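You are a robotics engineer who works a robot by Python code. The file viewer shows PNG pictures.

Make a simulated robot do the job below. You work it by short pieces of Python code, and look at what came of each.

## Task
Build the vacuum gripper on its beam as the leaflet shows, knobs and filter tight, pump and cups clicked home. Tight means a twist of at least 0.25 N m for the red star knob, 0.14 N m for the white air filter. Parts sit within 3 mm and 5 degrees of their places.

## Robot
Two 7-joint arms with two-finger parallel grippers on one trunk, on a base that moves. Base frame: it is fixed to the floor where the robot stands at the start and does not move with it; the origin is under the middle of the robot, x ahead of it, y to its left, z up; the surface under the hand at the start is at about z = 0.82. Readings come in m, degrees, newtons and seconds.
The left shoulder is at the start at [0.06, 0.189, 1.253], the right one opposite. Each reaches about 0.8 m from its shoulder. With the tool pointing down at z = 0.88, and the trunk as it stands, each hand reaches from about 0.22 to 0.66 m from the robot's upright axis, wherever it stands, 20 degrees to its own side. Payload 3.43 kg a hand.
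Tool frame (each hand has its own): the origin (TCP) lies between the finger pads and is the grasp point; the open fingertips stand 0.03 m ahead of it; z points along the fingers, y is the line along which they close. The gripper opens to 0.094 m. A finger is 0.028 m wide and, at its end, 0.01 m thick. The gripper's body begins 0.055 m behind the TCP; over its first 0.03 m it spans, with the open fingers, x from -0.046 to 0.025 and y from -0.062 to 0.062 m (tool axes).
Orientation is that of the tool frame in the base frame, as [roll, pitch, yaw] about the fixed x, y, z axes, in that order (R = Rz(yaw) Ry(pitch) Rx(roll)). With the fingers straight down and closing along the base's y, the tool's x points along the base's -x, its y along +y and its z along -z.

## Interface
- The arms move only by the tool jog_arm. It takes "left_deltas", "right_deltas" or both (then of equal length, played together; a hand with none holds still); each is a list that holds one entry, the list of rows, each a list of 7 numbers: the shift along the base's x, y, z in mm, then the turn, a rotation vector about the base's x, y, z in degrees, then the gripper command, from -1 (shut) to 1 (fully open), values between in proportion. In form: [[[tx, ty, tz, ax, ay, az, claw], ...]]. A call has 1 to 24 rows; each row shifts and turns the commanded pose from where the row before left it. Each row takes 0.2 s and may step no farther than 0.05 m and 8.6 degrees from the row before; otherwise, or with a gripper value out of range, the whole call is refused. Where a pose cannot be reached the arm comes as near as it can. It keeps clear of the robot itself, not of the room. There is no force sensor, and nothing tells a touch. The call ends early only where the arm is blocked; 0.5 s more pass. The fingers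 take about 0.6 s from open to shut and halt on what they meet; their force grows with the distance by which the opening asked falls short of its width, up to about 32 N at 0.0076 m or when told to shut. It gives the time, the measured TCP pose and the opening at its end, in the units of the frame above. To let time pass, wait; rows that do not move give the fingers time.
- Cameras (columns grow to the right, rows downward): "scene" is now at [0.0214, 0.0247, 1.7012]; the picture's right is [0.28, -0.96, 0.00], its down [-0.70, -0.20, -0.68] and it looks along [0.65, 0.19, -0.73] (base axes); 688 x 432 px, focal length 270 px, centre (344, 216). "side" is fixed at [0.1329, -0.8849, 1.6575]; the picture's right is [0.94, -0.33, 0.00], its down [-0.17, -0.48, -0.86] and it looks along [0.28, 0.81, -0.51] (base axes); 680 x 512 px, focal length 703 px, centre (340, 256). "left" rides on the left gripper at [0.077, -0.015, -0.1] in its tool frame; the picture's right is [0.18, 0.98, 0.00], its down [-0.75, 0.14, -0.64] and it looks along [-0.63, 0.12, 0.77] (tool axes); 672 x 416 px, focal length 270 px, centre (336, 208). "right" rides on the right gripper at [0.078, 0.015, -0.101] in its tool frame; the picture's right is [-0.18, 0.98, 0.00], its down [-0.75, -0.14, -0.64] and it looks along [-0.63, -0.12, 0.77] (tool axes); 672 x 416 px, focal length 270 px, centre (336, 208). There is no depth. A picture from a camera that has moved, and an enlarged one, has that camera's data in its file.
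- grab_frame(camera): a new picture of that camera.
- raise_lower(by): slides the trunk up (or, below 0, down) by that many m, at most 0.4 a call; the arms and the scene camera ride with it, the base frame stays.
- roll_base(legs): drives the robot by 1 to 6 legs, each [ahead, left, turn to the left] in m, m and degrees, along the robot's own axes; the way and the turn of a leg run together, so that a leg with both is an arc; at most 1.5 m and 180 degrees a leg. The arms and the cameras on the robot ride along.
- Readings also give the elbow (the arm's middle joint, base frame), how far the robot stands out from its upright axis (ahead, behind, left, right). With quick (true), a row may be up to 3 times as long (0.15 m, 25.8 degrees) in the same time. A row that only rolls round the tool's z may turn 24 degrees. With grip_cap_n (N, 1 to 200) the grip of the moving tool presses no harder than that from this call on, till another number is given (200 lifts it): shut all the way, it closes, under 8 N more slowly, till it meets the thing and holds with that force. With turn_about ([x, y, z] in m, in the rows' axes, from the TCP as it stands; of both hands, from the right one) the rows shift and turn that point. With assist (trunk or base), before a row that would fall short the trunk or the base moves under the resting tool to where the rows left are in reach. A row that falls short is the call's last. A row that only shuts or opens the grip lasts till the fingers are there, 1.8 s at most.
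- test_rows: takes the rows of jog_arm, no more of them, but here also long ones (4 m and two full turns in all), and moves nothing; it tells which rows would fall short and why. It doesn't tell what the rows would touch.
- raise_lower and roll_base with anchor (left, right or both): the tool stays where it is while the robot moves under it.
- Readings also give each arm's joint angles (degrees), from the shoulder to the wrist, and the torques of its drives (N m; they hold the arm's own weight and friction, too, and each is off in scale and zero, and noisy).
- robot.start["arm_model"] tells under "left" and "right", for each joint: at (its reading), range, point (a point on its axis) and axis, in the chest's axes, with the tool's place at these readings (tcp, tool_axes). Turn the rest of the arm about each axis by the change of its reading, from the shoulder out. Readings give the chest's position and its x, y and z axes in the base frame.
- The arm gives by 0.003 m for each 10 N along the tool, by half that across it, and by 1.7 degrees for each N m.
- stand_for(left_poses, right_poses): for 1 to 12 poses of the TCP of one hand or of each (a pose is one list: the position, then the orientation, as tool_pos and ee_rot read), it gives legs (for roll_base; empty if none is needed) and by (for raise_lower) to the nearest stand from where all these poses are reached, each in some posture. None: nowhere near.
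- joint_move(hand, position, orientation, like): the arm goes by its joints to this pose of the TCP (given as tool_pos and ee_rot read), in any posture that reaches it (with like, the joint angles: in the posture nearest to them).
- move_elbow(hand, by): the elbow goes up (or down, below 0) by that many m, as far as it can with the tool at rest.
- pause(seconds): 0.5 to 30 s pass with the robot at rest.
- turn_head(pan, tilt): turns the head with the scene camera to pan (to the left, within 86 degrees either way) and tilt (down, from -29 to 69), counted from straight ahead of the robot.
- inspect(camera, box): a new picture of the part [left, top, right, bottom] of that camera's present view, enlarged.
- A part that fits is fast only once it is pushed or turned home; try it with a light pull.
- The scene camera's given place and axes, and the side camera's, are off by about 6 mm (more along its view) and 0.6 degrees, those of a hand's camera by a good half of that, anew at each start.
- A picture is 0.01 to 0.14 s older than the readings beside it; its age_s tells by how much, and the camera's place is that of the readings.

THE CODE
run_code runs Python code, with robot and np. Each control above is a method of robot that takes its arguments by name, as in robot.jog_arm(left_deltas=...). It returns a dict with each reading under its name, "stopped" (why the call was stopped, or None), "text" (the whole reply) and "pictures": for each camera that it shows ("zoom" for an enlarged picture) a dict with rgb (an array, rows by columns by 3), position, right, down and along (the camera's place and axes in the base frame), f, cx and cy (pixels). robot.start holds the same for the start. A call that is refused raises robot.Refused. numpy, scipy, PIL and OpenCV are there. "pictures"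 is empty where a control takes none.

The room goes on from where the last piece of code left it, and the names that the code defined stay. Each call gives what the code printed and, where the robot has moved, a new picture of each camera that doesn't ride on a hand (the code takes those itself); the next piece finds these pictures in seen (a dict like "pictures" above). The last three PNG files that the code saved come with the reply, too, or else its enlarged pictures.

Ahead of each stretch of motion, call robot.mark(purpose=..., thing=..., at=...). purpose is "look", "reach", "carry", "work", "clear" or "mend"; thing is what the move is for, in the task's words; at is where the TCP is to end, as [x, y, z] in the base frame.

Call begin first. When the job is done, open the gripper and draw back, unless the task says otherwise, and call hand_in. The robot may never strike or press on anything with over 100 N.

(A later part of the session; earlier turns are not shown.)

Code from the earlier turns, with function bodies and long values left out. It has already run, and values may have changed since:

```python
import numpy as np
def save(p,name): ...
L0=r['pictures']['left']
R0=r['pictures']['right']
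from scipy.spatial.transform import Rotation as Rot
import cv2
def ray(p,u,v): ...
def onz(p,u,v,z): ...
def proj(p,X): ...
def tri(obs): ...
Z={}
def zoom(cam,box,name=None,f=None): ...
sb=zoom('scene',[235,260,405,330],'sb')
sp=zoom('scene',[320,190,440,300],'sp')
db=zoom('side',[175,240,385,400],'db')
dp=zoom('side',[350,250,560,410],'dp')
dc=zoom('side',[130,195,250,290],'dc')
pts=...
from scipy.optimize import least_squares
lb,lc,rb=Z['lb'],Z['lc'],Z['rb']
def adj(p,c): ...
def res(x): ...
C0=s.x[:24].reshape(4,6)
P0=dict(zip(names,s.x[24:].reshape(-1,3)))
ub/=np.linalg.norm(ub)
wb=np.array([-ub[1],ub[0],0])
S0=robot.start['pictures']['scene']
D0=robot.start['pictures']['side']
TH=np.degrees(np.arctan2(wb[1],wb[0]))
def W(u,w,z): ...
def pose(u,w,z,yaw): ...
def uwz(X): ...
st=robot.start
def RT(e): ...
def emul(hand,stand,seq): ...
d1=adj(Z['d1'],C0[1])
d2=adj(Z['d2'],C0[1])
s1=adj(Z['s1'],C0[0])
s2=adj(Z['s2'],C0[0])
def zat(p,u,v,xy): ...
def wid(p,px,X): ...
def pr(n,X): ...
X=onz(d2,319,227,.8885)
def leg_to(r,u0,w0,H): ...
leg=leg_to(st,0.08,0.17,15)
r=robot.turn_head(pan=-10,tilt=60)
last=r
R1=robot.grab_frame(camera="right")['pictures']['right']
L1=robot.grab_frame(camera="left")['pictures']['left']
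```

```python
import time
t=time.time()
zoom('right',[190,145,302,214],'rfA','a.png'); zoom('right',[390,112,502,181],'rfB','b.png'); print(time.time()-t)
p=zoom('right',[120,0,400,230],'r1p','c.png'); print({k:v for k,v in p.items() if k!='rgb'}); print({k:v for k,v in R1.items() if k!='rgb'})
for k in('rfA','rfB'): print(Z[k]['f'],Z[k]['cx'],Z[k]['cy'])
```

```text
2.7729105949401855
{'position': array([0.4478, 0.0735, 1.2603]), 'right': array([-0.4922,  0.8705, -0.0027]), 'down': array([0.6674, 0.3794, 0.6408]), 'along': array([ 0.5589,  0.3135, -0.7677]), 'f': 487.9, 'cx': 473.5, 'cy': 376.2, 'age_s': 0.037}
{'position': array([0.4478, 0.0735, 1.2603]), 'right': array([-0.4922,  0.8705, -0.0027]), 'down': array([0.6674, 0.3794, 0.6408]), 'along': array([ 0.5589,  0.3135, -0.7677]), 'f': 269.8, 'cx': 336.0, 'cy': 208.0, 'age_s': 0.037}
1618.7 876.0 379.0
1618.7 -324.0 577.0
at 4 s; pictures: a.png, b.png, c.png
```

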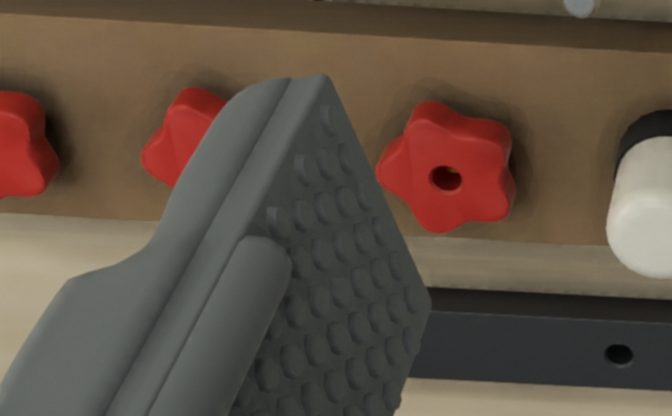

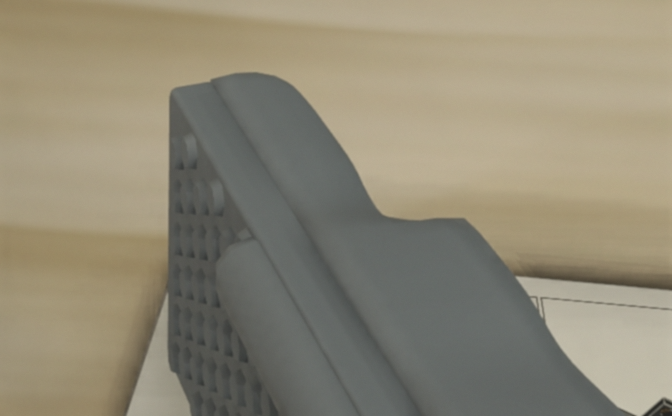

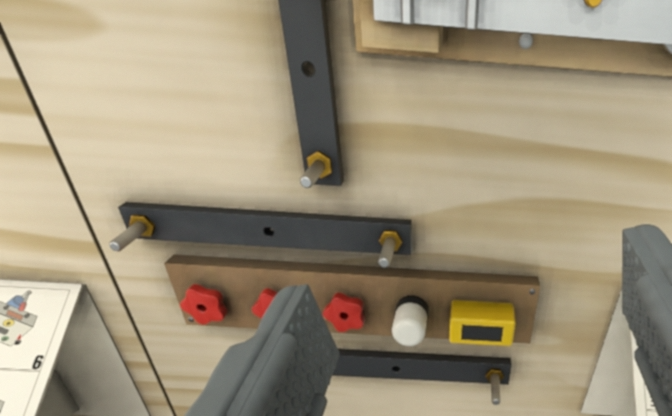

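```python
def Mof(p):
    M=np.array([p['right'],p['down'],p['along']]).T; U,_,Vt=np.linalg.svd(M); return U@Vt
def mount(p,r,h):
    R=RT(r[h+'_ee_rot']).as_matrix(); return R.T@(np.array(p['position'])-r[h+'_tool_pos']),R.T@Mof(p)
for h,l in(('right',[(R0,st),(R1,last)]),('left',[(L0,st),(L1,last)])):
    for p,r in l: print(h,*mount(p,r,h),sep='\n')
tR,MR=mount(R1,last,'right')
def toolcam(p,t,M): return dict(p,position=t,right=M[:,0],down=M[:,1],along=M[:,2])
for k,y in(('rfA',-.0471),('rfB',.0471)):
    print(proj(toolcam(Z[k],tR,MR),[[.014,y,.03],[-.014,y,.03]]))
zoom('right',[140,245,280,325],'rsA','a.png'); zoom('right',[370,220,510,300],'rsB','b.png'); zoom('right',[380,0,672,180],'r1b','c.png')
```

```text
right
[ 0.0766  0.0147 -0.1007]
[[-0.1841 -0.753  -0.6317]
 [ 0.9829 -0.1412 -0.1181]
 [-0.0003 -0.6426  0.7662]]
right
[ 0.0768  0.0144 -0.1019]
[[-0.1842 -0.7538 -0.6308]
 [ 0.9829 -0.1419 -0.1175]
 [-0.001  -0.6416  0.767 ]]
left
[ 0.0765 -0.0154 -0.1014]
[[ 0.1859 -0.7534 -0.6307]
 [ 0.9826  0.1428  0.119 ]
 [ 0.0004 -0.6419  0.7668]]
left
[ 0.0768 -0.0139 -0.099 ]
[[ 0.1856 -0.753  -0.6313]
 [ 0.9826  0.1428  0.1186]
 [ 0.0009 -0.6424  0.7664]]
[[340.4568  66.5329]
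 [447.9451 306.0384]]
[[191.4856  81.2598]
 [186.6072 358.8403]]
at 4 s; pictures: a.png, b.png, c.png
```

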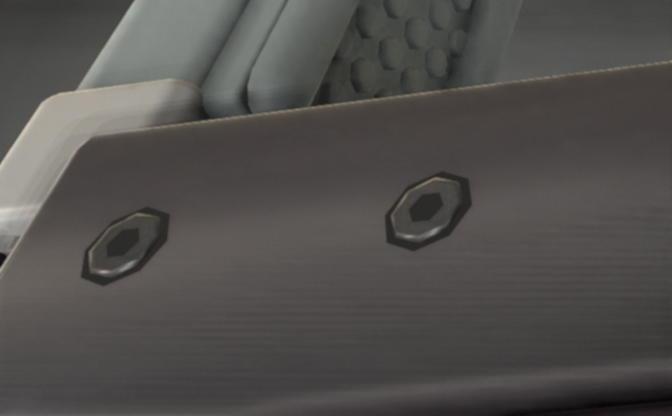

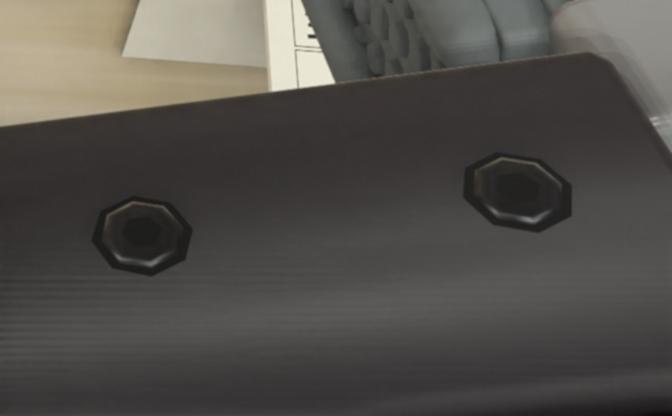

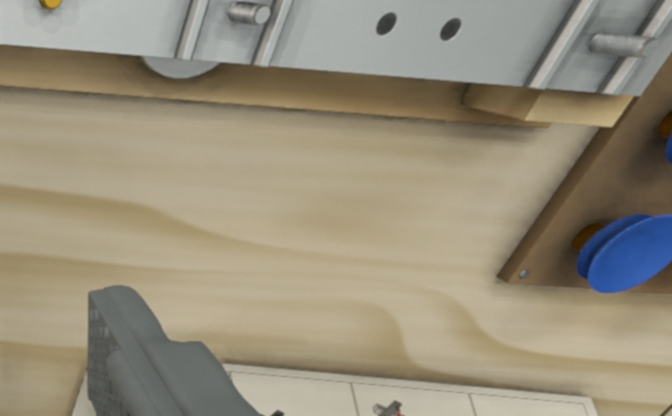

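```python
from scipy.interpolate import BSpline
def Rdown(psi): return RT([180,0,180+TH+psi])
def psi_of(R):
    x=R.apply([1,0,0]); return (np.degrees(np.arctan2(-x[1],-x[0]))-TH+180)%360-180
CMD={}
def sync(h,r):
    R=RT(r[h+'_ee_rot']); CMD[h]=dict(p=np.array(r[h+'_tool_pos'],float),R=R,psi=psi_of(R),g=CMD.get(h,{}).get('g',1.0))
sync('right',last);sync('left',last)
CMD['right']['p']=(np.array([0.5153,0.1103,1.1592])+last['right_tool_pos'])/2
def gcmd(wd): return float(np.clip(wd/0.094*2-1,-1,1))
LOG=[]
def send(h,poses,**kw):
    """poses: list of (p,psi,g)"""
    global last
    c=CMD[h];p=c['p'];R=c['R'];rows=[]
    for q,ps,g in poses:
        Rn=Rdown(ps); rows.append([float(v) for v in list((q-p)*1000)+list((Rn*R.inv()).as_rotvec(degrees=True))+[g]]); p=q;R=Rn
    r=robot.jog_arm(**{h+'_deltas':[rows]},**kw); last=r
    c.update(p=np.array(p),R=R,psi=poses[-1][1],g=poses[-1][2])
    LOG.append((h,c['p'].copy(),c['psi'],r))
    if r['stopped']: print('STOPPED',r['stopped'],r['text'])
    return r
def rep(h,r=None):
    r=r or last;c=CMD[h]
    e=uwz(np.array(r[h+'_tool_pos'])-c['p'])*1000; er=(RT(r[h+'_ee_rot'])*c['R'].inv()).as_rotvec(degrees=True)
    print('t',r['time'],'cmd',np.round(uwz(c['p'])*1000,1),round(c['psi'],1),'err',np.round(e,1),np.round(uwz(er),2),'w',r[h+'_width'],'tq',r[h+'_joint torques'],'J7',r[h+'_joint angles'][6])
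def curve(h,way,psi=None,g=None,v=0.042,wv=8.0,rot=(0,1),gr=(0,1),nmin=2):
    """smooth curve from the commanded pose, way = control points (last is the goal)"""
    c=CMD[h];P=np.array([c['p']]+list(way));k=min(2,len(P)-1)
    t=np.r_[[0]*k,np.linspace(0,1,len(P)-k+1),[1]*k]; S=BSpline(t,P,k)(np.linspace(0,1,400))
    L=np.r_[0,np.cumsum(np.linalg.norm(np.diff(S,axis=0),axis=1))]
    psi=c['psi'] if psi is None else psi; g=c['g'] if g is None else g
    def ramp(s,a):
        return np.clip((s-a[0])/(a[1]-a[0]),0,1)
    for n in range(nmin,49):
        x=(np.arange(n)+.5)/n; sp_=np.minimum(1,np.minimum(x,1-x)/0.28)**0.9; s=np.cumsum(sp_)/sp_.sum()
        Q=np.stack([np.interp(s*L[-1],L,S[:,i]) for i in range(3)],1) if L[-1]>1e-9 else np.tile(P[-1],(n,1))
        ps=c['psi']+(psi-c['psi'])*ramp(s,rot); gs=c['g']+(g-c['g'])*ramp(s,gr)
        if np.max(np.linalg.norm(np.diff(np.r_[[c['p']],Q],axis=0),axis=1))<=v and np.max(np.abs(np.diff(np.r_[c['psi'],ps])))<=wv: break
    return [(Q[i],float(ps[i]),float(gs[i])) for i in range(n)]
def go(h,way,psi=None,g=None,kw={},**a):
    ps=curve(h,way,psi,g,**a)
    for i in range(0,len(ps),24):
        r=send(h,ps[i:i+24],**kw)
        if r['stopped']: break
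    rep(h); return r
def mark(p,t,at): robot.mark(purpose=p,thing=t,at=[round(float(v),4) for v in at])
V={}
def view(name,h,f=None):
    p=robot.grab_frame(camera=h)['pictures'][h]
    V[name]=dict(cam=h,pic=p,r=last,cmd=dict(CMD[h]) if h in CMD else None)
    if f: save(p,f)
    return p
V['R0']=dict(cam='right',pic=R0,r=st);V['L0']=dict(cam='left',pic=L0,r=st);V['R1']=dict(cam='right',pic=R1,r=last);V['L1']=dict(cam='left',pic=L1,r=last)
V['S0']=dict(cam='scene',pic=S0,r=st);V['D0']=dict(cam='side',pic=D0,r=st)
zoom('scene',[235,245,410,300],'s1b');zoom('scene',[165,215,245,312],'s1c'); view('S1','scene')
zoom('left',[0,20,330,235],'l1')
mark('reach','pump',W(.105,.706,.872))
go('right',[W(.108,.69,1.08),W(.105,.706,.945)],psi=90,g=gcmd(.052),rot=(0,.9))
view('R2','right','a.png')
save(Z['s1b'],'b.png');save(Z['l1'],'c.png')
```

```text
t 8.3 cmd [105. 706. 945.] 90.0 err [ 2.2 -1.   1.6] [-0.    0.2   0.15] w 0.0518 tq [0.25, -14.12, -9.25, -3.52, 0.12, -0.07, 0.08] J7 -72.5
at 8 s; pictures: scene, side, a.png, b.png, c.png
```

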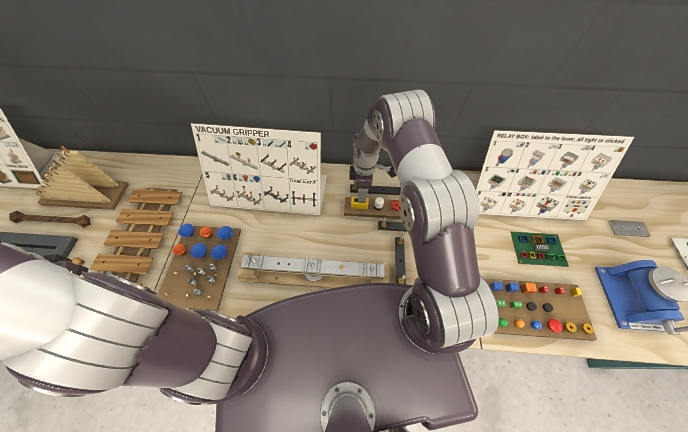

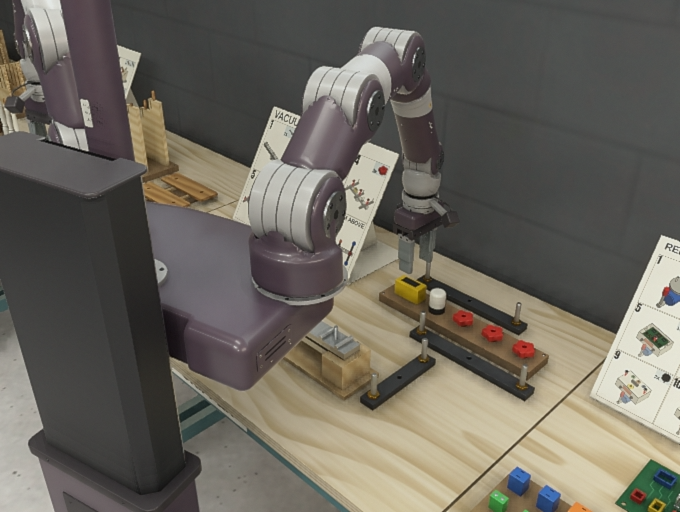

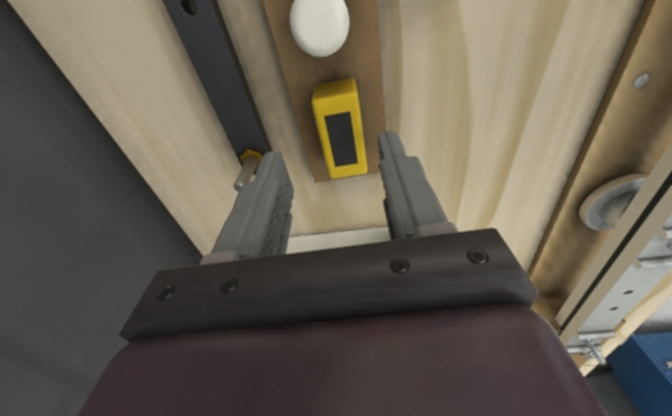

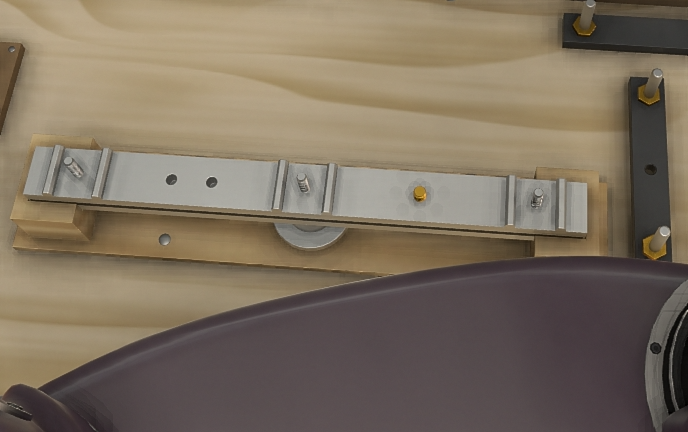

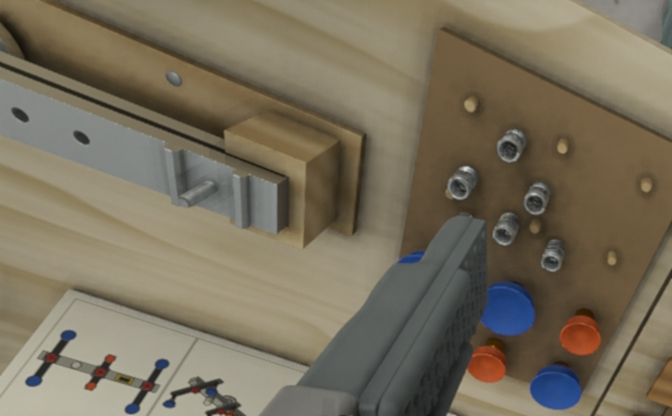

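```python
zoom('right',[245,65,435,183],'r2p','a.png'); zoom('right',[160,0,360,124],'r2f','b.png'); zoom('right',[500,250,672,380],'r2b','c.png'); zoom('scene',[165,215,245,312],'s1c2')
```

```text
at 8 s; pictures: a.png, b.png, c.png
```

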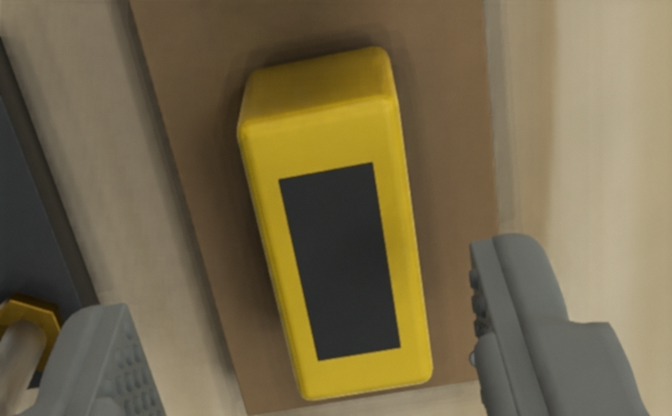

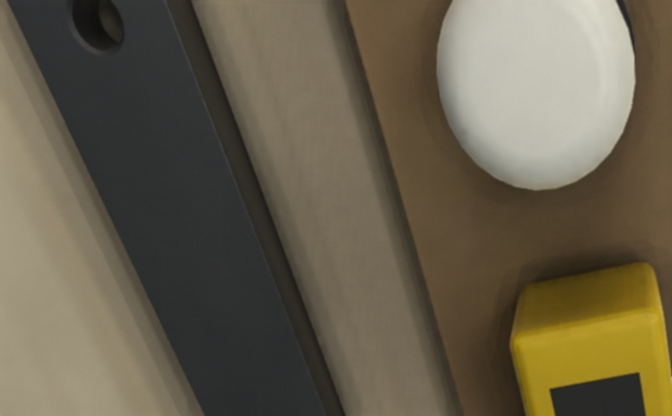

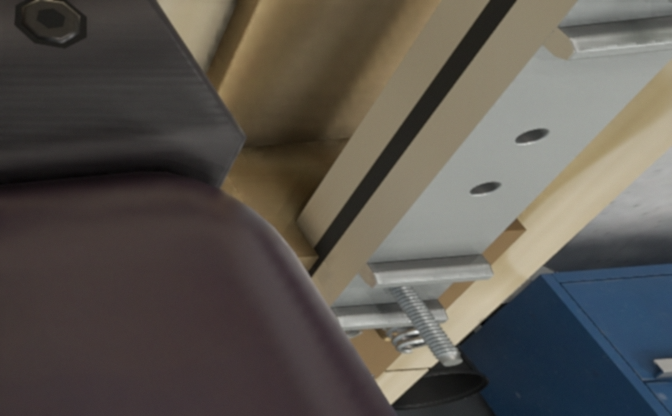

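```python
from scipy import ndimage as ndi
from scipy.sparse import lil_matrix
def blob(p,u,v,rad,fr=0.5):
    g=p['rgb'].astype(float).mean(2); u=int(u);v=int(v)
    y0,x0=max(0,v-rad),max(0,u-rad); s=ndi.gaussian_filter(g,0.7)[y0:v+rad+1,x0:u+rad+1]
    lo=np.percentile(s,3);hi=np.median(np.r_[s[0],s[-1],s[:,0],s[:,-1]])
    m=s<lo+(hi-lo)*fr; lab,n=ndi.label(m); l=lab[v-y0,u-x0] or np.argmax(np.bincount(lab.ravel())[1:])+1
    return (lab==l),x0,y0
def hole(p,u,v,rad,fr=0.7):
    m,x0,y0=blob(p,u,v,rad,fr); c=cv2.convexHull(np.argwhere(m)[:,::-1].astype(np.int32)); M=cv2.moments(c)
    return M['m10']/M['m00']+x0+.5,M['m01']/M['m00']+y0+.5
def quad(p,cs):
    g=ndi.gaussian_filter(p['rgb'].astype(float)[...,:2].mean(2),0.8); cs=np.array(cs,float)-.5; Ls=[]
    for it in range(2):
        Ls=[]
        for i in range(4):
            a,b=cs[i],cs[(i+1)%4];d=(b-a)/np.linalg.norm(b-a);n=np.array([-d[1],d[0]]);E=[];s=np.linspace(-3.5,3.5,57)
            for t in np.linspace(.2,.8,25):
                q=a+(b-a)*t+s[:,None]*n; pr_=ndi.map_coordinates(g,[q[:,1],q[:,0]],order=1); gr=np.abs(np.gradient(pr_))**2
                E.append(a+(b-a)*t+n*(gr@s)/gr.sum())
            E=np.array(E);m=E.mean(0);nn=np.linalg.svd(E-m)[2][1];Ls.append(np.r_[nn,-nn@m])
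        cs=np.array([(lambda x:x[:2]/x[2])(np.cross(Ls[i-1],Ls[i])) for i in range(4)])
    return cs+.5
OBS=[];TOBS=[]
def nrm(p,u,v): return np.array([(u-p['cx'])/p['f'],(v-p['cy'])/p['f']])
def ob(vn,z,pt,u,v,s=1.0):
    p=Z[z] if isinstance(z,str) else z; OBS.append((vn,pt,nrm(p,u,v),s/p['f']))
vn0={id(sb):'S0',id(sp):'S0',id(db):'D0',id(dp):'D0',id(dc):'D0',id(lb):'L0',id(lc):'L0',id(rb):'R0'}
for k in pts:
    for p,u,v in pts[k]:
        if k in('h1','h2'): u,v=hole(p,u,v,16)
        if k not in('pump','filter'): ob(vn0[id(p)],p,k,u+.0,v+.0,1.0 if k in('h1','h2') else 1.6)
for vn,z,hs in[('S1','s1b',[(171,179),(211,182)]),('L1','l1',[(20,115),(81,138)]),('R1','r1b',[(451,29),(386,24)]),('R2','r2b',[(485,188),(532,136)]),('S0','s1',[(62,207),(122,197)])]:
    for k,(u,v) in zip(('h1','h2'),hs):
        q=hole(Z[z],u,v,22 if z=='r2b' else 17);print(vn,k,np.round(q,1));ob(vn,z,k,*q,.8)
for vn,z,cs in[('R2','r2p',[(400.5,348),(317,360.5),(278.5,179.5),(373.5,162.5)]),('D0','d1',[(122,151),(156,129),(245,174),(212,194)]),('S0','s2',[(93,185),(90,165),(150,157),(153,177)]),('R1','r1p',[(503,327),(502,341.5),(462,339.5),(462,325)])]:
    q=quad(Z[z],cs);print(vn,np.round(q,1).tolist())
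    for k,c in zip(('pln','plf','prf','prn'),q): ob(vn,z,k,*c,.8)
for k,u,v in[('barS_hole',308,68.5),('barA_hole',269,231.5),('barB_hole',396,369),('S_pin1',306,182),('A_pin2',115,246),('A_pin1',384,262),('B_pin1',495.5,401),('k1',344,315),('k3',200,307)]: ob('R1','r1p',k,u,v,1.3)
ob('R1','r1b','studM',263,15,1.6);ob('R1','r1b','studL',649,47,2.5);ob('R2','r2f','barB_hole',97,19,3);ob('R2','r2b','studL',451,359,3)
for k,u,v in[('studL',67,160),('studM',301,177),('studR',539,192),('nip',420,190),('barS_hole',651,169),('S_pin1',657,74),('S_pin2',664,232),('baseHole',165,239)]: ob('S1','s1b',k,u,v,1.6)
for k,u,v in[('studL',185,201),('baseHole',174,78),('cupB3',508,308),('cupB4',555,386),('cupO1',486,364),('cupO2',580,335),('sp2',460,189),('sp3',505,233),('sp4',551,261)]: ob('L1','l1',k,u,v,2)
# marks on the gripper: (hand,name,side,opening,normalised,sigma)
def tob(h,z,name,side,wd,u,v,s=1.5): p=Z[z];TOBS.append((h,name,side,wd,nrm(p,u,v),s/p['f']))
tob('right','rfA','tipn',-1,.0942,326,74,2);tob('right','rfA','tipf',-1,.0942,432,303,3);tob('right','rfB','tipn',1,.0942,171,90,2);tob('right','rfB','tipf',1,.0942,168,368,3)
tob('right','r2p','tipn',-1,.0518,128,304,1.5);tob('right','r2p','tipn',1,.0518,470,243,1.5)
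tob('right','rfA','step',-1,.0942,69,279,2);tob('right','rfB','step',1,.0942,466,219,2);tob('right','r2p','step',1,.0518,609,323,1.5)
tob('right','rsA','scr2',-1,0,123,243,1.5);tob('right','rsA','scr1',-1,0,426,208,1.5);tob('right','rsB','scr1',1,0,143,233,1.5);tob('right','rsB','scr2',1,0,519,189,1.5)
def nominal(h):
    ms=[mount(v['pic'],v['r'],h) for v in V.values() if v['cam']==h]
    return np.mean([m[0] for m in ms],0),Rot.from_matrix([m[1] for m in ms]).mean().as_matrix()
TP0={'tipn':[.014,0,.03],'tipf':[-.014,0,.03],'step':[.014,.016,.0],'scr1':[.018,.025,-.05],'scr2':[.018,.045,-.05]}
P=dict(P0);CAL={'right':np.zeros(6),'left':np.zeros(6),'scene':np.zeros(6),'side':np.zeros(6)};VN={};TP={k:np.array(v,float) for k,v in TP0.items()}
NOM={}
def base_pose(vn):
    """carrier pose (tool for hand cameras) as read"""
    v=V[vn];h=v['cam'];p=v['pic']
    if h in('scene','side'): return np.array(p['position']),Mof(p)
    t,M=NOM[h];R1_=Mof(p)@M.T;R2_=RT(v['r'][h+'_ee_rot']).as_matrix();R=Rot.from_matrix([R1_,R2_]).mean().as_matrix()
    return ((np.array(p['position'])-R@t)+np.array(v['r'][h+'_tool_pos']))/2,R
def rv(x): return Rot.from_rotvec(x).as_matrix()
def camtool(h,c=None):
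    c=CAL[h] if c is None else c
    t,M=NOM[h] if h in NOM else (np.zeros(3),np.eye(3)); return t+c[:3],rv(c[3:])@M
EXTRA=[]
def BA(verbose=True):
    for h in('right','left'): NOM[h]=nominal(h)
    vs=sorted({o[0] for o in OBS});ps=sorted({o[1] for o in OBS});tps=list(TP);cams=list(CAL)
    B={v:base_pose(v) for v in vs}
    for k in ps:
        if k not in P:
            A=np.zeros((3,3));b=np.zeros(3)
            for vn,pt,xy,s in OBS:
                if pt==k:
                    t,M=camtool(V[vn]['cam']);o=B[vn][0]+B[vn][1]@t;d=B[vn][1]@M@np.r_[xy,1];d/=np.linalg.norm(d);Q=np.eye(3)-np.outer(d,d);A+=Q;b+=Q@o
            A[2,2]+=1e-4;b[2]+=1e-4*.88;P[k]=np.linalg.solve(A,b)
    x0=np.concatenate([CAL[c] for c in cams]+[VN.get(v,np.zeros(6)) for v in vs]+[P[k] for k in ps]+[TP[k] for k in tps])
    iv=np.array([vs.index(o[0]) for o in OBS]);ip=np.array([ps.index(o[1]) for o in OBS]);xy=np.array([o[2] for o in OBS]);sg=np.array([o[3] for o in OBS])[:,None]
    sc=np.array([[.0025]*3+[np.radians(.3)]*3]*2+[[.005]*3+[np.radians(.5)]*3]*2)
    sv=np.array([([.0004]*3+[np.radians(.05)]*3) if V[v]['cam'] in NOM else ([.001]*3+[np.radians(.1)]*3) for v in vs])
    def un(x):
        a=24;b=a+6*len(vs);c=b+3*len(ps);return x[:a].reshape(4,6),x[a:b].reshape(-1,6),x[b:c].reshape(-1,3),x[c:].reshape(-1,3)
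    def f(x,parts=False):
        C,N,X,T=un(x);ct={c:camtool(c,C[i]) for i,c in enumerate(cams)};RN=rv(N[:,3:]);O=[];Ms=[]
        for i,v in enumerate(vs):
            t,M=ct[V[v]['cam']];R=RN[i]@B[v][1];O.append(B[v][0]+N[i,:3]+R@t);Ms.append(R@M)
        O=np.array(O);Ms=np.array(Ms);a=np.einsum('nij,ni->nj',Ms[iv],X[ip]-O[iv]);e=(a[:,:2]/a[:,2:]-xy)/sg;te=[]
        for h,nm,sd,wd,q,s in TOBS:
            t,M=ct[h];Y=T[tps.index(nm)];a=M.T@(np.array([Y[0],sd*(wd/2+Y[1]),Y[2]])-t);te.append((a[:2]/a[2]-q)/s)
        d=dict(zip(ps,X));dt=dict(zip(tps,T))
        ex=[(dt['tipn'][0]+dt['tipf'][0])/.0003,(dt['tipn'][0]-.0137)/.0005,(dt['tipn'][2]-.0297)/.0006,(dt['tipf'][2]-dt['tipn'][2])/.0004,dt['tipn'][1]/.0007,(dt['tipf'][1]-dt['tipn'][1])/.0002]+[g(d) for g in EXTRA]
        if parts: return e,np.array(te),np.array(ex)
        return np.concatenate([(C/sc).ravel(),(N/sv).ravel(),e.ravel(),np.ravel(te),ex,((T-[TP0[k] for k in tps])/.02).ravel(),(X[:,2]-.88)/.5])
    s=least_squares(f,x0,loss='soft_l1',f_scale=1.5,x_scale=.001,max_nfev=40)
    C,N,X,T=un(s.x);CAL.update(zip(cams,C));VN.update(zip(vs,N));P.update(zip(ps,X));TP.update(zip(tps,T))
    e,te,ex=f(s.x,True);sd=np.sqrt(np.diag(np.linalg.pinv(s.jac.T@s.jac)))
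    if verbose:
        for i,c in enumerate(cams): print(c,np.round(C[i,:3]*1000,2),np.round(np.degrees(C[i,3:]),2),'+-',np.round(sd[6*i:6*i+3]*1000,2),np.round(np.degrees(sd[6*i+3:6*i+6]),2))
        print('rms',np.sqrt(np.mean(e**2)),'big',[(o[0],o[1],np.round(q,1).tolist()) for o,q in zip(OBS,e) if np.abs(q).max()>2.5])
        print('tool',np.round(te,1).tolist(),np.round(ex,1)); print({k:np.round(v*1000,1).tolist() for k,v in TP.items()})
        print({v:np.round(N[i,:3]*1000,1).tolist() for i,v in enumerate(vs)})
for a,b in[('studL','studR'),('studM','studR'),('barS_hole','barB_hole'),('barA_hole','barB_hole'),('k1','k3'),('cupB1','cupB4'),('h1','h2'),('pln','prf'),('plf','prn'),('pln','plf')]:
    EXTRA.append(lambda d,a=a,b=b:(d[a][2]-d[b][2])/.0003)
t=time.time();BA();print(time.time()-t)
for k in['h1','h2','pln','plf','prf','prn','studL','studM','studR','nip','barB_hole']: pr(k,P[k])
```

```text
S1 h1 [171.6 179.6]
S1 h2 [211.7 182.4]
L1 h1 [ 20.2 114.7]
L1 h2 [ 81.6 137.6]
R1 h1 [450.3  29.2]
R1 h2 [386.3  23.8]
R2 h1 [485.9 187.8]
R2 h2 [532.3 135.6]
S0 h1 [ 62.5 207.5]
S0 h2 [122.6 197.8]
R2 [[400.9, 347.7], [318.0, 361.1], [278.1, 179.4], [372.6, 161.9]]
D0 [[123.2, 149.1], [157.0, 129.5], [245.9, 173.8], [212.4, 194.0]]
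S0 [[94.2, 185.0], [89.8, 164.8], [147.9, 156.7], [152.9, 176.8]]
R1 [[503.1, 327.2], [501.2, 341.6], [461.4, 339.4], [462.1, 324.9]]
right [ 0.3   2.59 -1.71] [-0.13  0.17 -0.09] +- [0.6  0.35 0.99] [0.09 0.11 0.08]
left [ 7.22  0.57 -4.76] [ 0.42 -0.1   0.29] +- [1.72 1.42 1.97] [0.19 0.22 0.12]
scene [-2.66  5.27 -6.21] [-0.44 -0.13  0.41] +- [3.2  3.36 2.01] [0.21 0.19 0.14]
side [ 1.94 -1.32  3.22] [-0.3   0.19 -0.05] +- [3.41 3.42 2.62] [0.17 0.16 0.13]
rms 7.2193155582989625 big [('L1', 'h1', [75.9, 27.2]), ('L1', 'h2', [-76.5, -29.1])]
tool [[-0.3, -0.0], [0.1, 1.8], [0.6, 0.5], [0.2, -1.9], [0.0, -1.0], [-1.7, 0.5], [0.1, -0.3], [0.5, 0.4], [-0.3, -0.1], [-0.0, -0.1], [0.0, -0.0], [0.0, 0.0], [0.0, 0.1]] [-0.1  0.2  0.5  0.   0.4 -0.3  0.3 -0.5 -0.1  0.  -0.1  0.1  0.5  0.1  0.1 -0. ]
{'tipn': [13.8, 0.3, 30.0], 'tipf': [-13.8, 0.2, 30.0], 'step': [13.5, 14.3, 2.0], 'scr1': [24.7, 21.3, -63.0], 'scr2': [24.6, 38.8, -62.9]}
{'D0': [0.1, 0.1, -0.0], 'L0': [-0.3, 0.0, -0.2], 'L1': [0.1, 0.1, 0.3], 'R0': [0.2, 0.3, 0.4], 'R1': [0.1, -0.6, -0.1], 'R2': [-0.1, 0.0, -0.3], 'S0': [-0.3, -0.0, -0.0], 'S1': [0.0, 0.1, 0.0]}
2.9425554275512695
h1 [-139.9  440.2  892.7]
h2 [-108.4  440.4  892.6]
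pln [ 79.8 692.6 873.4]
plf [ 79.8 710.4 873.4]
prf [119.7 710.6 873.4]
prn [119.7 692.7 873.4]
studL [-214.2  440.3  919.9]
studM [-34.8 440.7 919.6]
studR [145.2 440.7 919.8]
nip [ 55.8 440.4 904. ]
barB_hole [190.2 785.9 831.4]
at 8 s; pictures: none, as the robot has not moved
```

```python
OBS[:]=[(o[0],{'h1':'h2','h2':'h1'}[o[1]],o[2],o[3]) if o[0]=='L1' and o[1] in('h1','h2') else o for o in OBS]
BA()
for k in['h1','h2','pln','plf','prf','prn','studL','studM','studR','nip','barB_hole','barA_hole','barS_hole','k1','k3']: pr(k,P[k])
def toolpose(vn):
    p,R=base_pose(vn);n=VN.get(vn,np.zeros(6));return p+n[:3],rv(n[3:])@R
pr('tcp',toolpose('R2')[0]);print(toolpose('R2')[1][:,2], psi_of(Rot.from_matrix(toolpose('R2')[1])))
print(NOM)
```

```text
right [ 0.26  2.59 -1.77] [-0.13  0.19 -0.09] +- [0.59 0.35 0.99] [0.08 0.11 0.08]
left [ 7.95  0.3  -4.25] [ 0.38 -0.17  0.27] +- [1.64 1.34 1.93] [0.16 0.22 0.12]
scene [-2.72  5.18 -6.7 ] [-0.45 -0.13  0.41] +- [3.2  3.35 1.99] [0.21 0.19 0.14]
side [ 1.84 -1.4   2.63] [-0.31  0.19 -0.05] +- [3.39 3.43 2.58] [0.17 0.16 0.13]
rms 0.42046945796967855 big []
tool [[-0.3, -0.0], [0.1, 1.8], [0.6, 0.4], [0.2, -1.9], [0.0, -1.0], [-1.7, 0.5], [0.1, -0.3], [0.5, 0.4], [-0.3, -0.1], [-0.0, -0.1], [0.0, 0.0], [0.0, -0.0], [0.0, 0.1]] [-0.1  0.2  0.5  0.1  0.4 -0.3  0.4 -0.5 -0.1  0.  -0.1  0.1  0.1  0.1  0.1 -0. ]
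{'tipn': [13.8, 0.3, 30.0], 'tipf': [-13.8, 0.2, 30.0], 'step': [13.5, 14.3, 2.0], 'scr1': [24.7, 21.3, -63.0], 'scr2': [24.6, 38.8, -62.9]}
{'D0': [0.1, 0.1, -0.0], 'L0': [-0.2, 0.0, -0.2], 'L1': [0.1, 0.1, 0.3], 'R0': [0.2, 0.3, 0.4], 'R1': [0.1, -0.6, -0.1], 'R2': [-0.1, 0.0, -0.3], 'S0': [-0.3, -0.0, 0.0], 'S1': [0.0, 0.1, -0.0]}
h1 [-140.3  440.2  892.5]
h2 [-108.4  440.2  892.4]
pln [ 79.7 692.6 873.2]
plf [ 79.7 710.4 873.2]
prf [119.6 710.6 873.1]
prn [119.7 692.7 873.2]
studL [-214.4  440.1  919.7]
studM [-34.9 440.6 919.4]
studR [145.2 440.6 919.5]
nip [ 55.7 440.3 903.7]
barB_hole [190.3 786.  831.2]
barA_hole [301.2 631.7 831.2]
barS_hole [246.7 499.6 831.2]
k1 [234.9 701.4 857.2]
k3 [371.5 701.6 857.2]
tcp [107.2 706.3 946. ]
[-0.0001  0.0026 -1.    ] 90.14184015562546
{'right': (array([ 0.0767,  0.0132, -0.1011]), array([[-0.1844, -0.7539, -0.6306],
       [ 0.9829, -0.1412, -0.1185],
       [ 0.0003, -0.6416,  0.767 ]])), 'left': (array([ 0.0767, -0.0146, -0.1002]), array([[ 0.1858, -0.7532, -0.631 ],
       [ 0.9826,  0.1428,  0.1188],
       [ 0.0006, -0.6421,  0.7666]]))}
at 8 s; pictures: none, as the robot has not moved
```

```python
for k in('R0','R1','R2'): print(k,mount(V[k]['pic'],V[k]['r'],'right')[0])
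r=robot.grab_frame(camera='right');print(r.keys());print({k:v for k,v in r['pictures']['right'].items() if k!='rgb'})
print({k:v for k,v in V['R2']['pic'].items() if k!='rgb'});print({k:v for k,v in Z['r2p'].items() if k!='rgb'})
print(last['text'])
print({k:v for k,v in seen['scene'].items() if k!='rgb'},{k:v for k,v in V['S1']['pic'].items() if k!='rgb'})
am=st['arm_model']
def fk(h,r):
    m=am[h];q=np.array(r[h+'_joint angles'])-m['at'];p=np.array(m['tcp']);R=np.array(m['tool_axes']).T
    for i in range(6,-1,-1):
        a=np.array(m['axis'][i]);Q=rv(a/np.linalg.norm(a)*np.radians(q[i]));p=Q@(p-m['point'][i])+m['point'][i];R=Q@R
    A=np.array(r['chest axes']).T;return A@p+r['chest position'],A@R
for k in('R0','R1','R2'):
    r=V[k]['r'];p=V[k]['pic'];R=Mof(p)@NOM['right'][1].T
    print(k,uwz(fk('right',r)[0]),uwz(r['right_tool_pos']),uwz(p['position']-R@[.0767,.0146,-.1008]))
print(robot.test_rows(right_deltas=[[[0,0,0,0,0,0,0]]]))
```

```text
R0 [ 0.0766  0.0147 -0.1007]
R1 [ 0.0768  0.0144 -0.1019]
R2 [ 0.0768  0.0106 -0.1007]
dict_keys(['stopped', 'text', 'taken', 'pictures'])
{'position': array([0.7062, 0.1333, 1.047 ]), 'right': array([-0.9656, -0.2597, -0.0015]), 'down': array([-0.1998,  0.7392,  0.6431]), 'along': array([-0.1659,  0.6214, -0.7657]), 'f': 269.8, 'cx': 336.0, 'cy': 208.0, 'age_s': 0.046}
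{'position': array([0.7062, 0.1333, 1.047 ]), 'right': array([-0.9656, -0.2597, -0.0015]), 'down': array([-0.1998,  0.7392,  0.6431]), 'along': array([-0.1659,  0.6214, -0.7657]), 'f': 269.8, 'cx': 336.0, 'cy': 208.0, 'age_s': 0.046}
{'position': array([0.7062, 0.1333, 1.047 ]), 'right': array([-0.9656, -0.2597, -0.0015]), 'down': array([-0.1998,  0.7392,  0.6431]), 'along': array([-0.1659,  0.6214, -0.7657]), 'f': 951.1, 'cx': 321.9, 'cy': 504.1, 'age_s': 0.046}
time: 8.3
left_tool_pos: [0.0464, 0.5346, 1.131]
left_ee_rot: [-179.9, -0.1, -140.0]
left_width: 0.0941
left_joint angles: [60.2, 16.0, 15.8, 108.2, 0.0, 40.0, -60.3]
left_joint torques: [1.54, -8.87, -7.01, -4.11, -0.02, 0.05, -0.11]
left_elbow: [0.084, 0.338, 1.5209]
right_tool_pos: [0.6823, 0.2074, 0.9466]
right_ee_rot: [-180.0, 0.2, -64.3]
right_width: 0.0518
right_joint angles: [-3.3, 53.7, 16.3, 80.1, 0.2, 29.8, -72.5]
right_joint torques: [0.25, -14.12, -9.25, -3.52, 0.12, -0.07, 0.08]
right_elbow: [0.5636, 0.0905, 1.3686]
right joints allow a turn about the tool's z of: [240.0, -100.0]
trunk travel left (down, up): [-0.825, 0.165]
robot x, y, heading: [0.1878, 0.0003, 40.3]
stands out: [0.568, 0.263, 0.562, 0.26]
chest position: [0.186, 0.0012, 1.2527]
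chest axes: [[0.765, 0.6441, -0.0014], [-0.6441, 0.765, -0.001], [0.0004, 0.0017, 1.0]]
head pan, tilt: [-10.0, 59.9]
{'position': array([ 0.2006, -0.0011,  1.684 ]), 'right': array([ 0.5014, -0.8652,  0.0012]), 'down': array([-0.7488, -0.4346, -0.5004]), 'along': array([ 0.4335,  0.25  , -0.8658]), 'f': 269.6, 'cx': 344.0, 'cy': 216.0, 'age_s': 0.046} {'position': array([ 0.1995, -0.002 ,  1.6841]), 'right': array([ 0.5015, -0.8651,  0.0011]), 'down': array([-0.7484, -0.4345, -0.5011]), 'along': array([ 0.434 ,  0.2505, -0.8654]), 'f': 269.6, 'cx': 344.0, 'cy': 216.0, 'age_s': 0.037}
R0 [0.2568 0.2379 1.1585] [0.2561 0.2372 1.1582] [0.256  0.2376 1.1582]
R1 [0.1246 0.5134 1.1593] [0.1218 0.5136 1.1583] [0.122  0.5135 1.1594]
R2 [0.1088 0.7055 0.9461] [0.1072 0.705  0.9466] [0.1074 0.7092 0.9464]
{'stopped': None, 'text': 'every row is in reach', 'every row is in reach': '', 'pictures': {}}
at 8 s; pictures: scene, side
```

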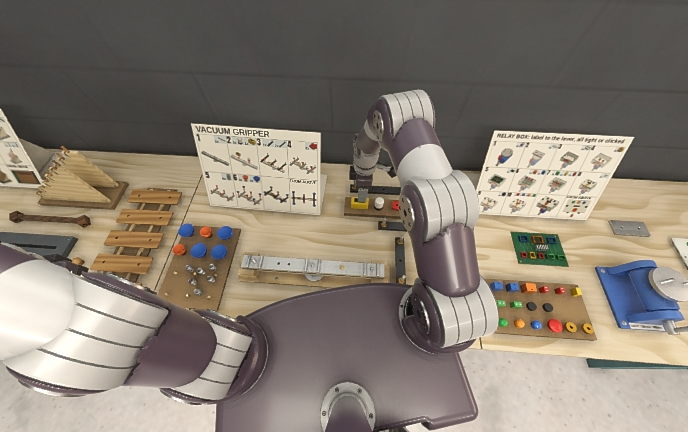

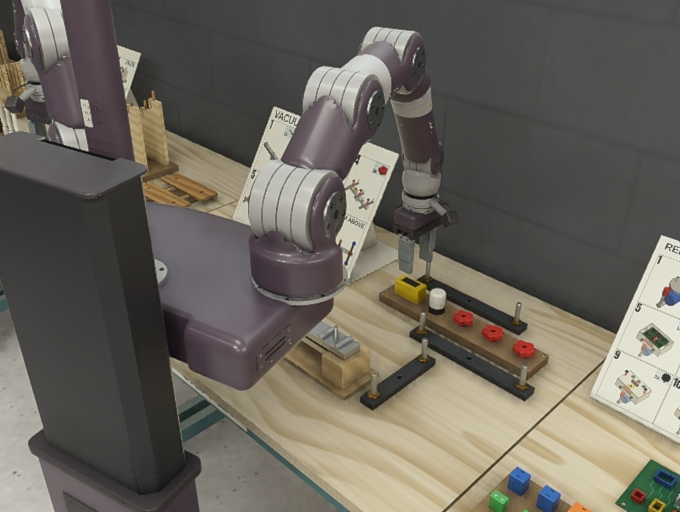

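```python
NOMT={'right':np.array([.0767,.0146,-.1008]),'left':np.array([.0767,-.0146,-.1006])}
_nom=nominal
def nominal(h): return NOMT[h],_nom(h)[1]
import inspect as _i
SV=[.0008]
src_ok=True
def BA(verbose=True):
    for h in('right','left'): NOM[h]=nominal(h)
    vs=sorted({o[0] for o in OBS});ps=sorted({o[1] for o in OBS});tps=list(TP);cams=list(CAL)
    B={v:base_pose(v) for v in vs}
    for k in ps:
        if k not in P:
            A=np.zeros((3,3));b=np.zeros(3)
            for vn,pt,xy,s in OBS:
                if pt==k:
                    t,M=camtool(V[vn]['cam']);o=B[vn][0]+B[vn][1]@t;d=B[vn][1]@M@np.r_[xy,1];d/=np.linalg.norm(d);Q=np.eye(3)-np.outer(d,d);A+=Q;b+=Q@o
            A[2,2]+=1e-4;b[2]+=1e-4*.88;P[k]=np.linalg.solve(A,b)
    x0=np.concatenate([CAL[c] for c in cams]+[VN.get(v,np.zeros(6)) for v in vs]+[P[k] for k in ps]+[TP[k] for k in tps])
    iv=np.array([vs.index(o[0]) for o in OBS]);ip=np.array([ps.index(o[1]) for o in OBS]);xy=np.array([o[2] for o in OBS]);sg=np.array([o[3] for o in OBS])[:,None]
    sc=np.array([[.0025]*3+[np.radians(.3)]*3]*2+[[.005]*3+[np.radians(.5)]*3]*2)
    sv=np.array([([SV[0]]*3+[np.radians(.06)]*3) if V[v]['cam'] in NOM else ([.001]*3+[np.radians(.1)]*3) for v in vs])
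    def un(x):
        a=24;b=a+6*len(vs);c=b+3*len(ps);return x[:a].reshape(4,6),x[a:b].reshape(-1,6),x[b:c].reshape(-1,3),x[c:].reshape(-1,3)
    B0=np.array([B[v][0] for v in vs]);B1=np.array([B[v][1] for v in vs]);ic=np.array([cams.index(V[v]['cam']) for v in vs])
    def f(x,parts=False):
        C,N,X,T=un(x);ct={c:camtool(c,C[i]) for i,c in enumerate(cams)};R=rv(N[:,3:])@B1
        tt=np.array([ct[c][0] for c in cams])[ic];MM=np.array([ct[c][1] for c in cams])[ic]
        O=B0+N[:,:3]+np.einsum('nij,nj->ni',R,tt);Ms=R@MM
        a=np.einsum('nij,ni->nj',Ms[iv],X[ip]-O[iv]);e=(a[:,:2]/a[:,2:]-xy)/sg;te=[]
        for h,nm,sd,wd,q,s in TOBS:
            t,M=ct[h];Y=T[tps.index(nm)];a=M.T@(np.array([Y[0],sd*(wd/2+Y[1]),Y[2]])-t);te.append((a[:2]/a[2]-q)/s)
        d=dict(zip(ps,X));dt=dict(zip(tps,T))
        ex=[(dt['tipn'][0]+dt['tipf'][0])/.0003,(dt['tipn'][0]-.0137)/.0005,(dt['tipn'][2]-.0297)/.0006,(dt['tipf'][2]-dt['tipn'][2])/.0004,dt['tipn'][1]/.0007,(dt['tipf'][1]-dt['tipn'][1])/.0002]+[g(d) for g in EXTRA]
        if parts: return e,np.array(te),np.array(ex)
        return np.concatenate([(C/sc).ravel(),(N/sv).ravel(),e.ravel(),np.ravel(te),ex,((T-[TP0[k] for k in tps])/.02).ravel(),(X[:,2]-.88)/.5])
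    s=least_squares(f,x0,loss='soft_l1',f_scale=1.5,x_scale=.001,max_nfev=40)
    C,N,X,T=un(s.x);CAL.update(zip(cams,C));VN.update(zip(vs,N));P.update(zip(ps,X));TP.update(zip(tps,T))
    e,te,ex=f(s.x,True);sd=np.sqrt(np.diag(np.linalg.pinv(s.jac.T@s.jac)))
    if verbose:
        for i,c in enumerate(cams[:2]): print(c,np.round(C[i,:3]*1000,2),np.round(np.degrees(C[i,3:]),2),'+-',np.round(sd[6*i:6*i+3]*1000,2),np.round(np.degrees(sd[6*i+3:6*i+6]),2))
        print('rms',round(np.sqrt(np.mean(e**2)),2),'big',[(o[0],o[1],np.round(q,1).tolist()) for o,q in zip(OBS,e) if np.abs(q).max()>2.5],'tool max',np.abs(te).max().round(1),'ex',np.abs(ex).max().round(1))
        print({v:np.round(uwz(N[i,:3])*1000,1).tolist() for i,v in enumerate(vs)})
BA()
pc=np.mean([P[k] for k in('pln','plf','prf','prn')],0);pr('pump',pc);tp=toolpose('R2')[0];pr('tcp',tp)
d=P['prn']+P['prf']-P['pln']-P['plf'];print('pump yaw',np.degrees(np.arctan2(d@wb,d@ub)))
tgt=CMD['right']['p']+pc+[0,0,.004]-tp
go('right',[tgt+[0,0,.05],tgt],v=.02)
send('right',[(tgt,90,-1)]);rep('right')
view('R3','right','a.png');zoom('right',[240,60,440,260],'r3','b.png')
```

```text
right [ 0.42  1.18 -2.07] [-0.15  0.15 -0.1 ] +- [0.62 0.37 1.03] [0.09 0.12 0.09]
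left [ 7.48  0.23 -4.18] [ 0.35 -0.2   0.31] +- [1.85 1.54 2.11] [0.17 0.22 0.13]
rms 0.38 big [] tool max 2.0 ex 0.5
{'D0': [-0.0, 0.1, -0.0], 'L0': [-0.3, -0.3, -0.4], 'L1': [0.1, 0.0, 0.8], 'R0': [-0.4, 0.7, 1.1], 'R1': [0.6, 0.0, -0.4], 'R2': [0.1, -0.3, -1.0], 'S0': [-0.1, -0.3, 0.0], 'S1': [-0.0, 0.1, 0.0]}
pump [100.1 702.  873.3]
tcp [107.3 706.7 945.5]
pump yaw 0.21832524034477682
t 9.6 cmd [ 97.8 701.3 876.7] 90.0 err [ 2.   0.9 -0. ] [-0.    0.1   0.15] w 0.0518 tq [0.12, -15.29, -8.73, -2.97, 0.0, -0.16, 0.07] J7 -71.4
t 10.6 cmd [ 97.8 701.3 876.7] 90 err [2.2 0.3 0.4] [-0.1  -0.1   0.15] w 0.0339 tq [0.12, -14.92, -8.9, -3.15, 0.04, -0.01, 0.06] J7 -71.1
at 11 s; pictures: scene, side, a.png, b.png
```

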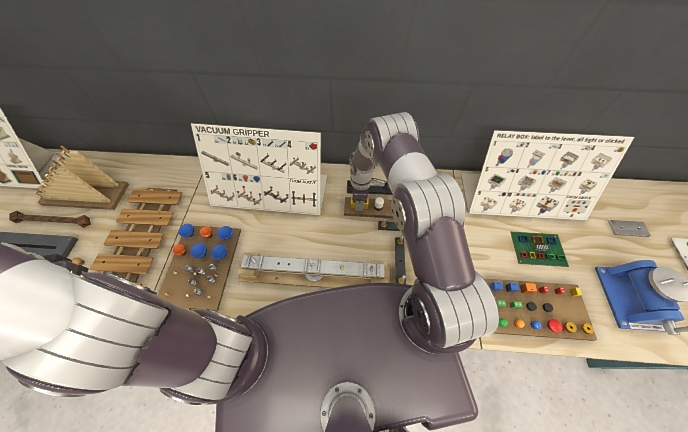

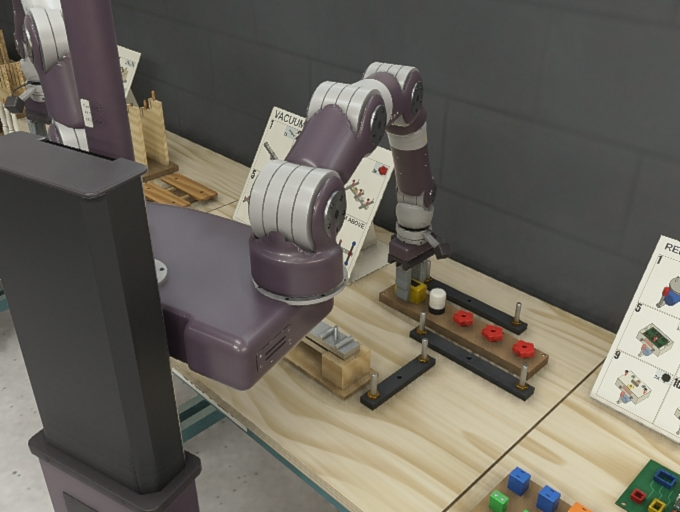

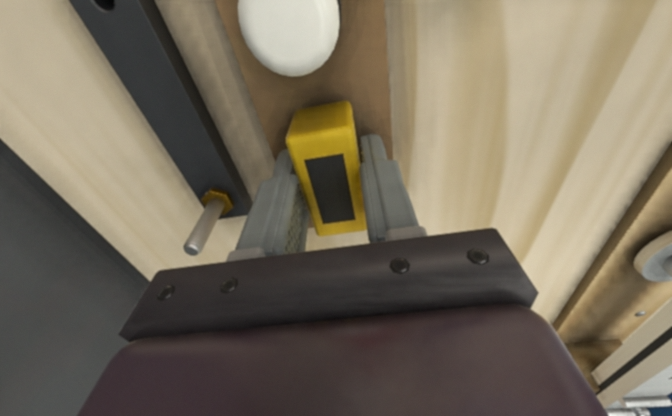

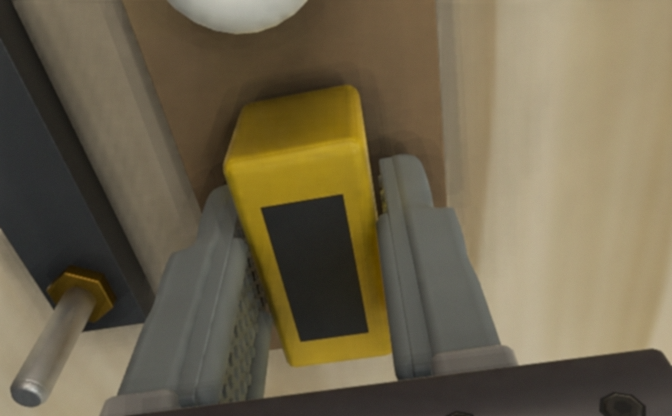

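```python
def tcam(p,h):
    t,M=camtool(h);return toolcam(p,t,M)
def onplane(p,u,v,ax,val):
    o,d=ray(p,u,v);return o+d*(val-o[ax])/d[ax]
LAB=np.array([[-.02,.009,0],[-.02,-.009,0],[.02,-.009,0],[.02,.009,0]])
def fitpose(p,uv,model,x0,tilt=.5):
    def f(x): return np.r_[(proj(p,model@rv(x[3:]).T+x[:3])-uv).ravel()/.5,np.degrees(x[3:5])/tilt]
    s=least_squares(f,np.r_[x0,0,0,0],x_scale=.001);return s.x,np.abs(s.fun).max()
q=quad(Z['r3'],[(369,332),(299,341),(261,207),(343,194)]);print(q)
c=tcam(Z['r3'],'right');x,e=fitpose(c,q,LAB,[0,0,.004]);print(x[:3]*1000,np.degrees(x[3:]),e)
for uv in[(226,166),(366,143),(391,353),(290,365)]: print(onplane(c,*uv,2,x[2]+.001)*1000)
print('tip',onplane(c,379,159,2,.03)*1000,'step',onplane(c,454,208,2,.002)*1000,onplane(c,172,253,2,.002)*1000, 'pad',onplane(c,378,217,0,.013)*1000)
zoom('right',[335,120,415,200],None,'a.png');zoom('right',[250,135,330,215],None,'b.png');zoom('side',[380,245,450,315],None,'c.png')
```

```text
[[368.8395 332.6078]
 [300.5025 341.9497]
 [260.5306 207.7259]
 [342.7701 194.0387]]
[ 0.1155 -0.3144  3.6322] [-0.099  -0.2983 -0.0706] 0.5966866096021967
[ 30.3949 -13.9903   4.6322]
[30.0119 15.0294  4.6322]
[-29.3213  13.4      4.6322]
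[-28.785  -14.1327   4.6322]
tip [14.1101 17.4884 30.    ] step [13.4805 31.3633  2.    ] [ 13.5618 -31.4099   2.    ] pad [13.     15.2487  4.1154]
at 11 s; pictures: a.png, b.png, c.png
```

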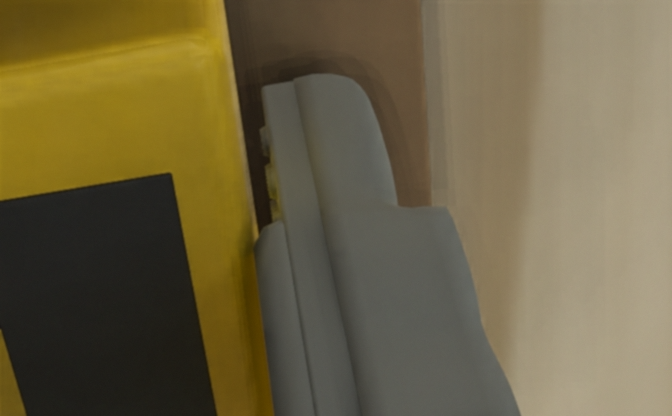

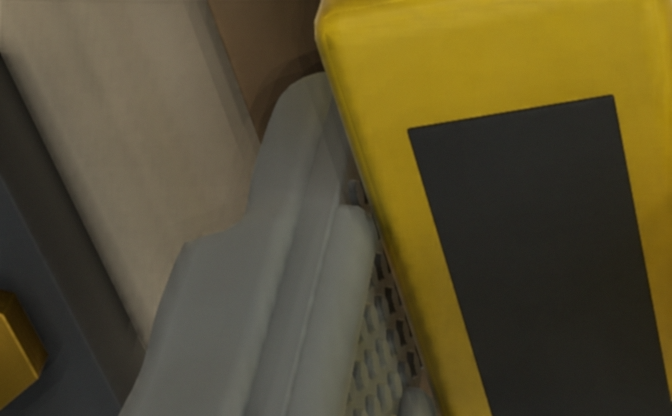

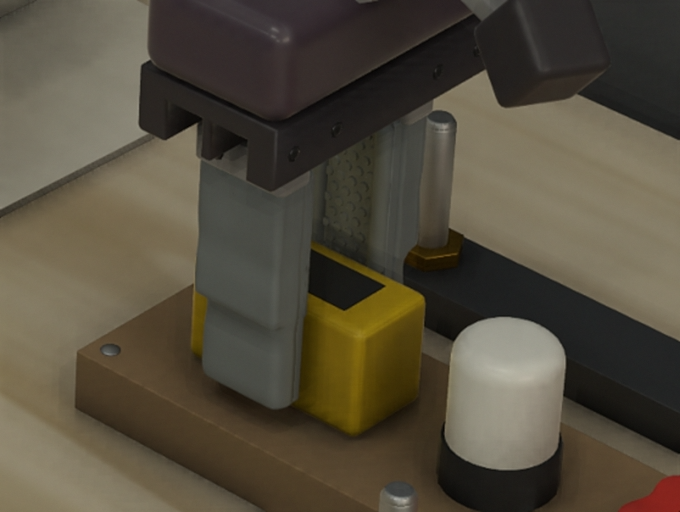

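```python
OFF=np.array([0,0,0.])+W(.0021,.0006,.0003)   # true minus commanded
hc=(P['h1']+P['h2'])/2
mark('carry','pump',hc+[0,0,.0376])
p0=CMD['right']['p'].copy(); top=hc-OFF; top[2]=.988
go('right',[p0+[0,0,.07],W(.05,.62,1.0),top+W(.03,.04,.012),top],psi=89.9,v=.04)
view('R4','right','a.png');zoom('right',[240,40,440,260],'r4','b.png');zoom('scene',[225,215,340,287],'s4','c.png')
```

```text
t 14.1 cmd [-126.1  440.1  988. ] 89.9 err [1.3 0.8 0.9] [-0.1  -0.1   0.25] w 0.0339 tq [0.22, -12.75, -9.14, -3.46, 0.08, 0.04, 0.03] J7 -24.7
at 14 s; pictures: scene, side, a.png, b.png, c.png
```

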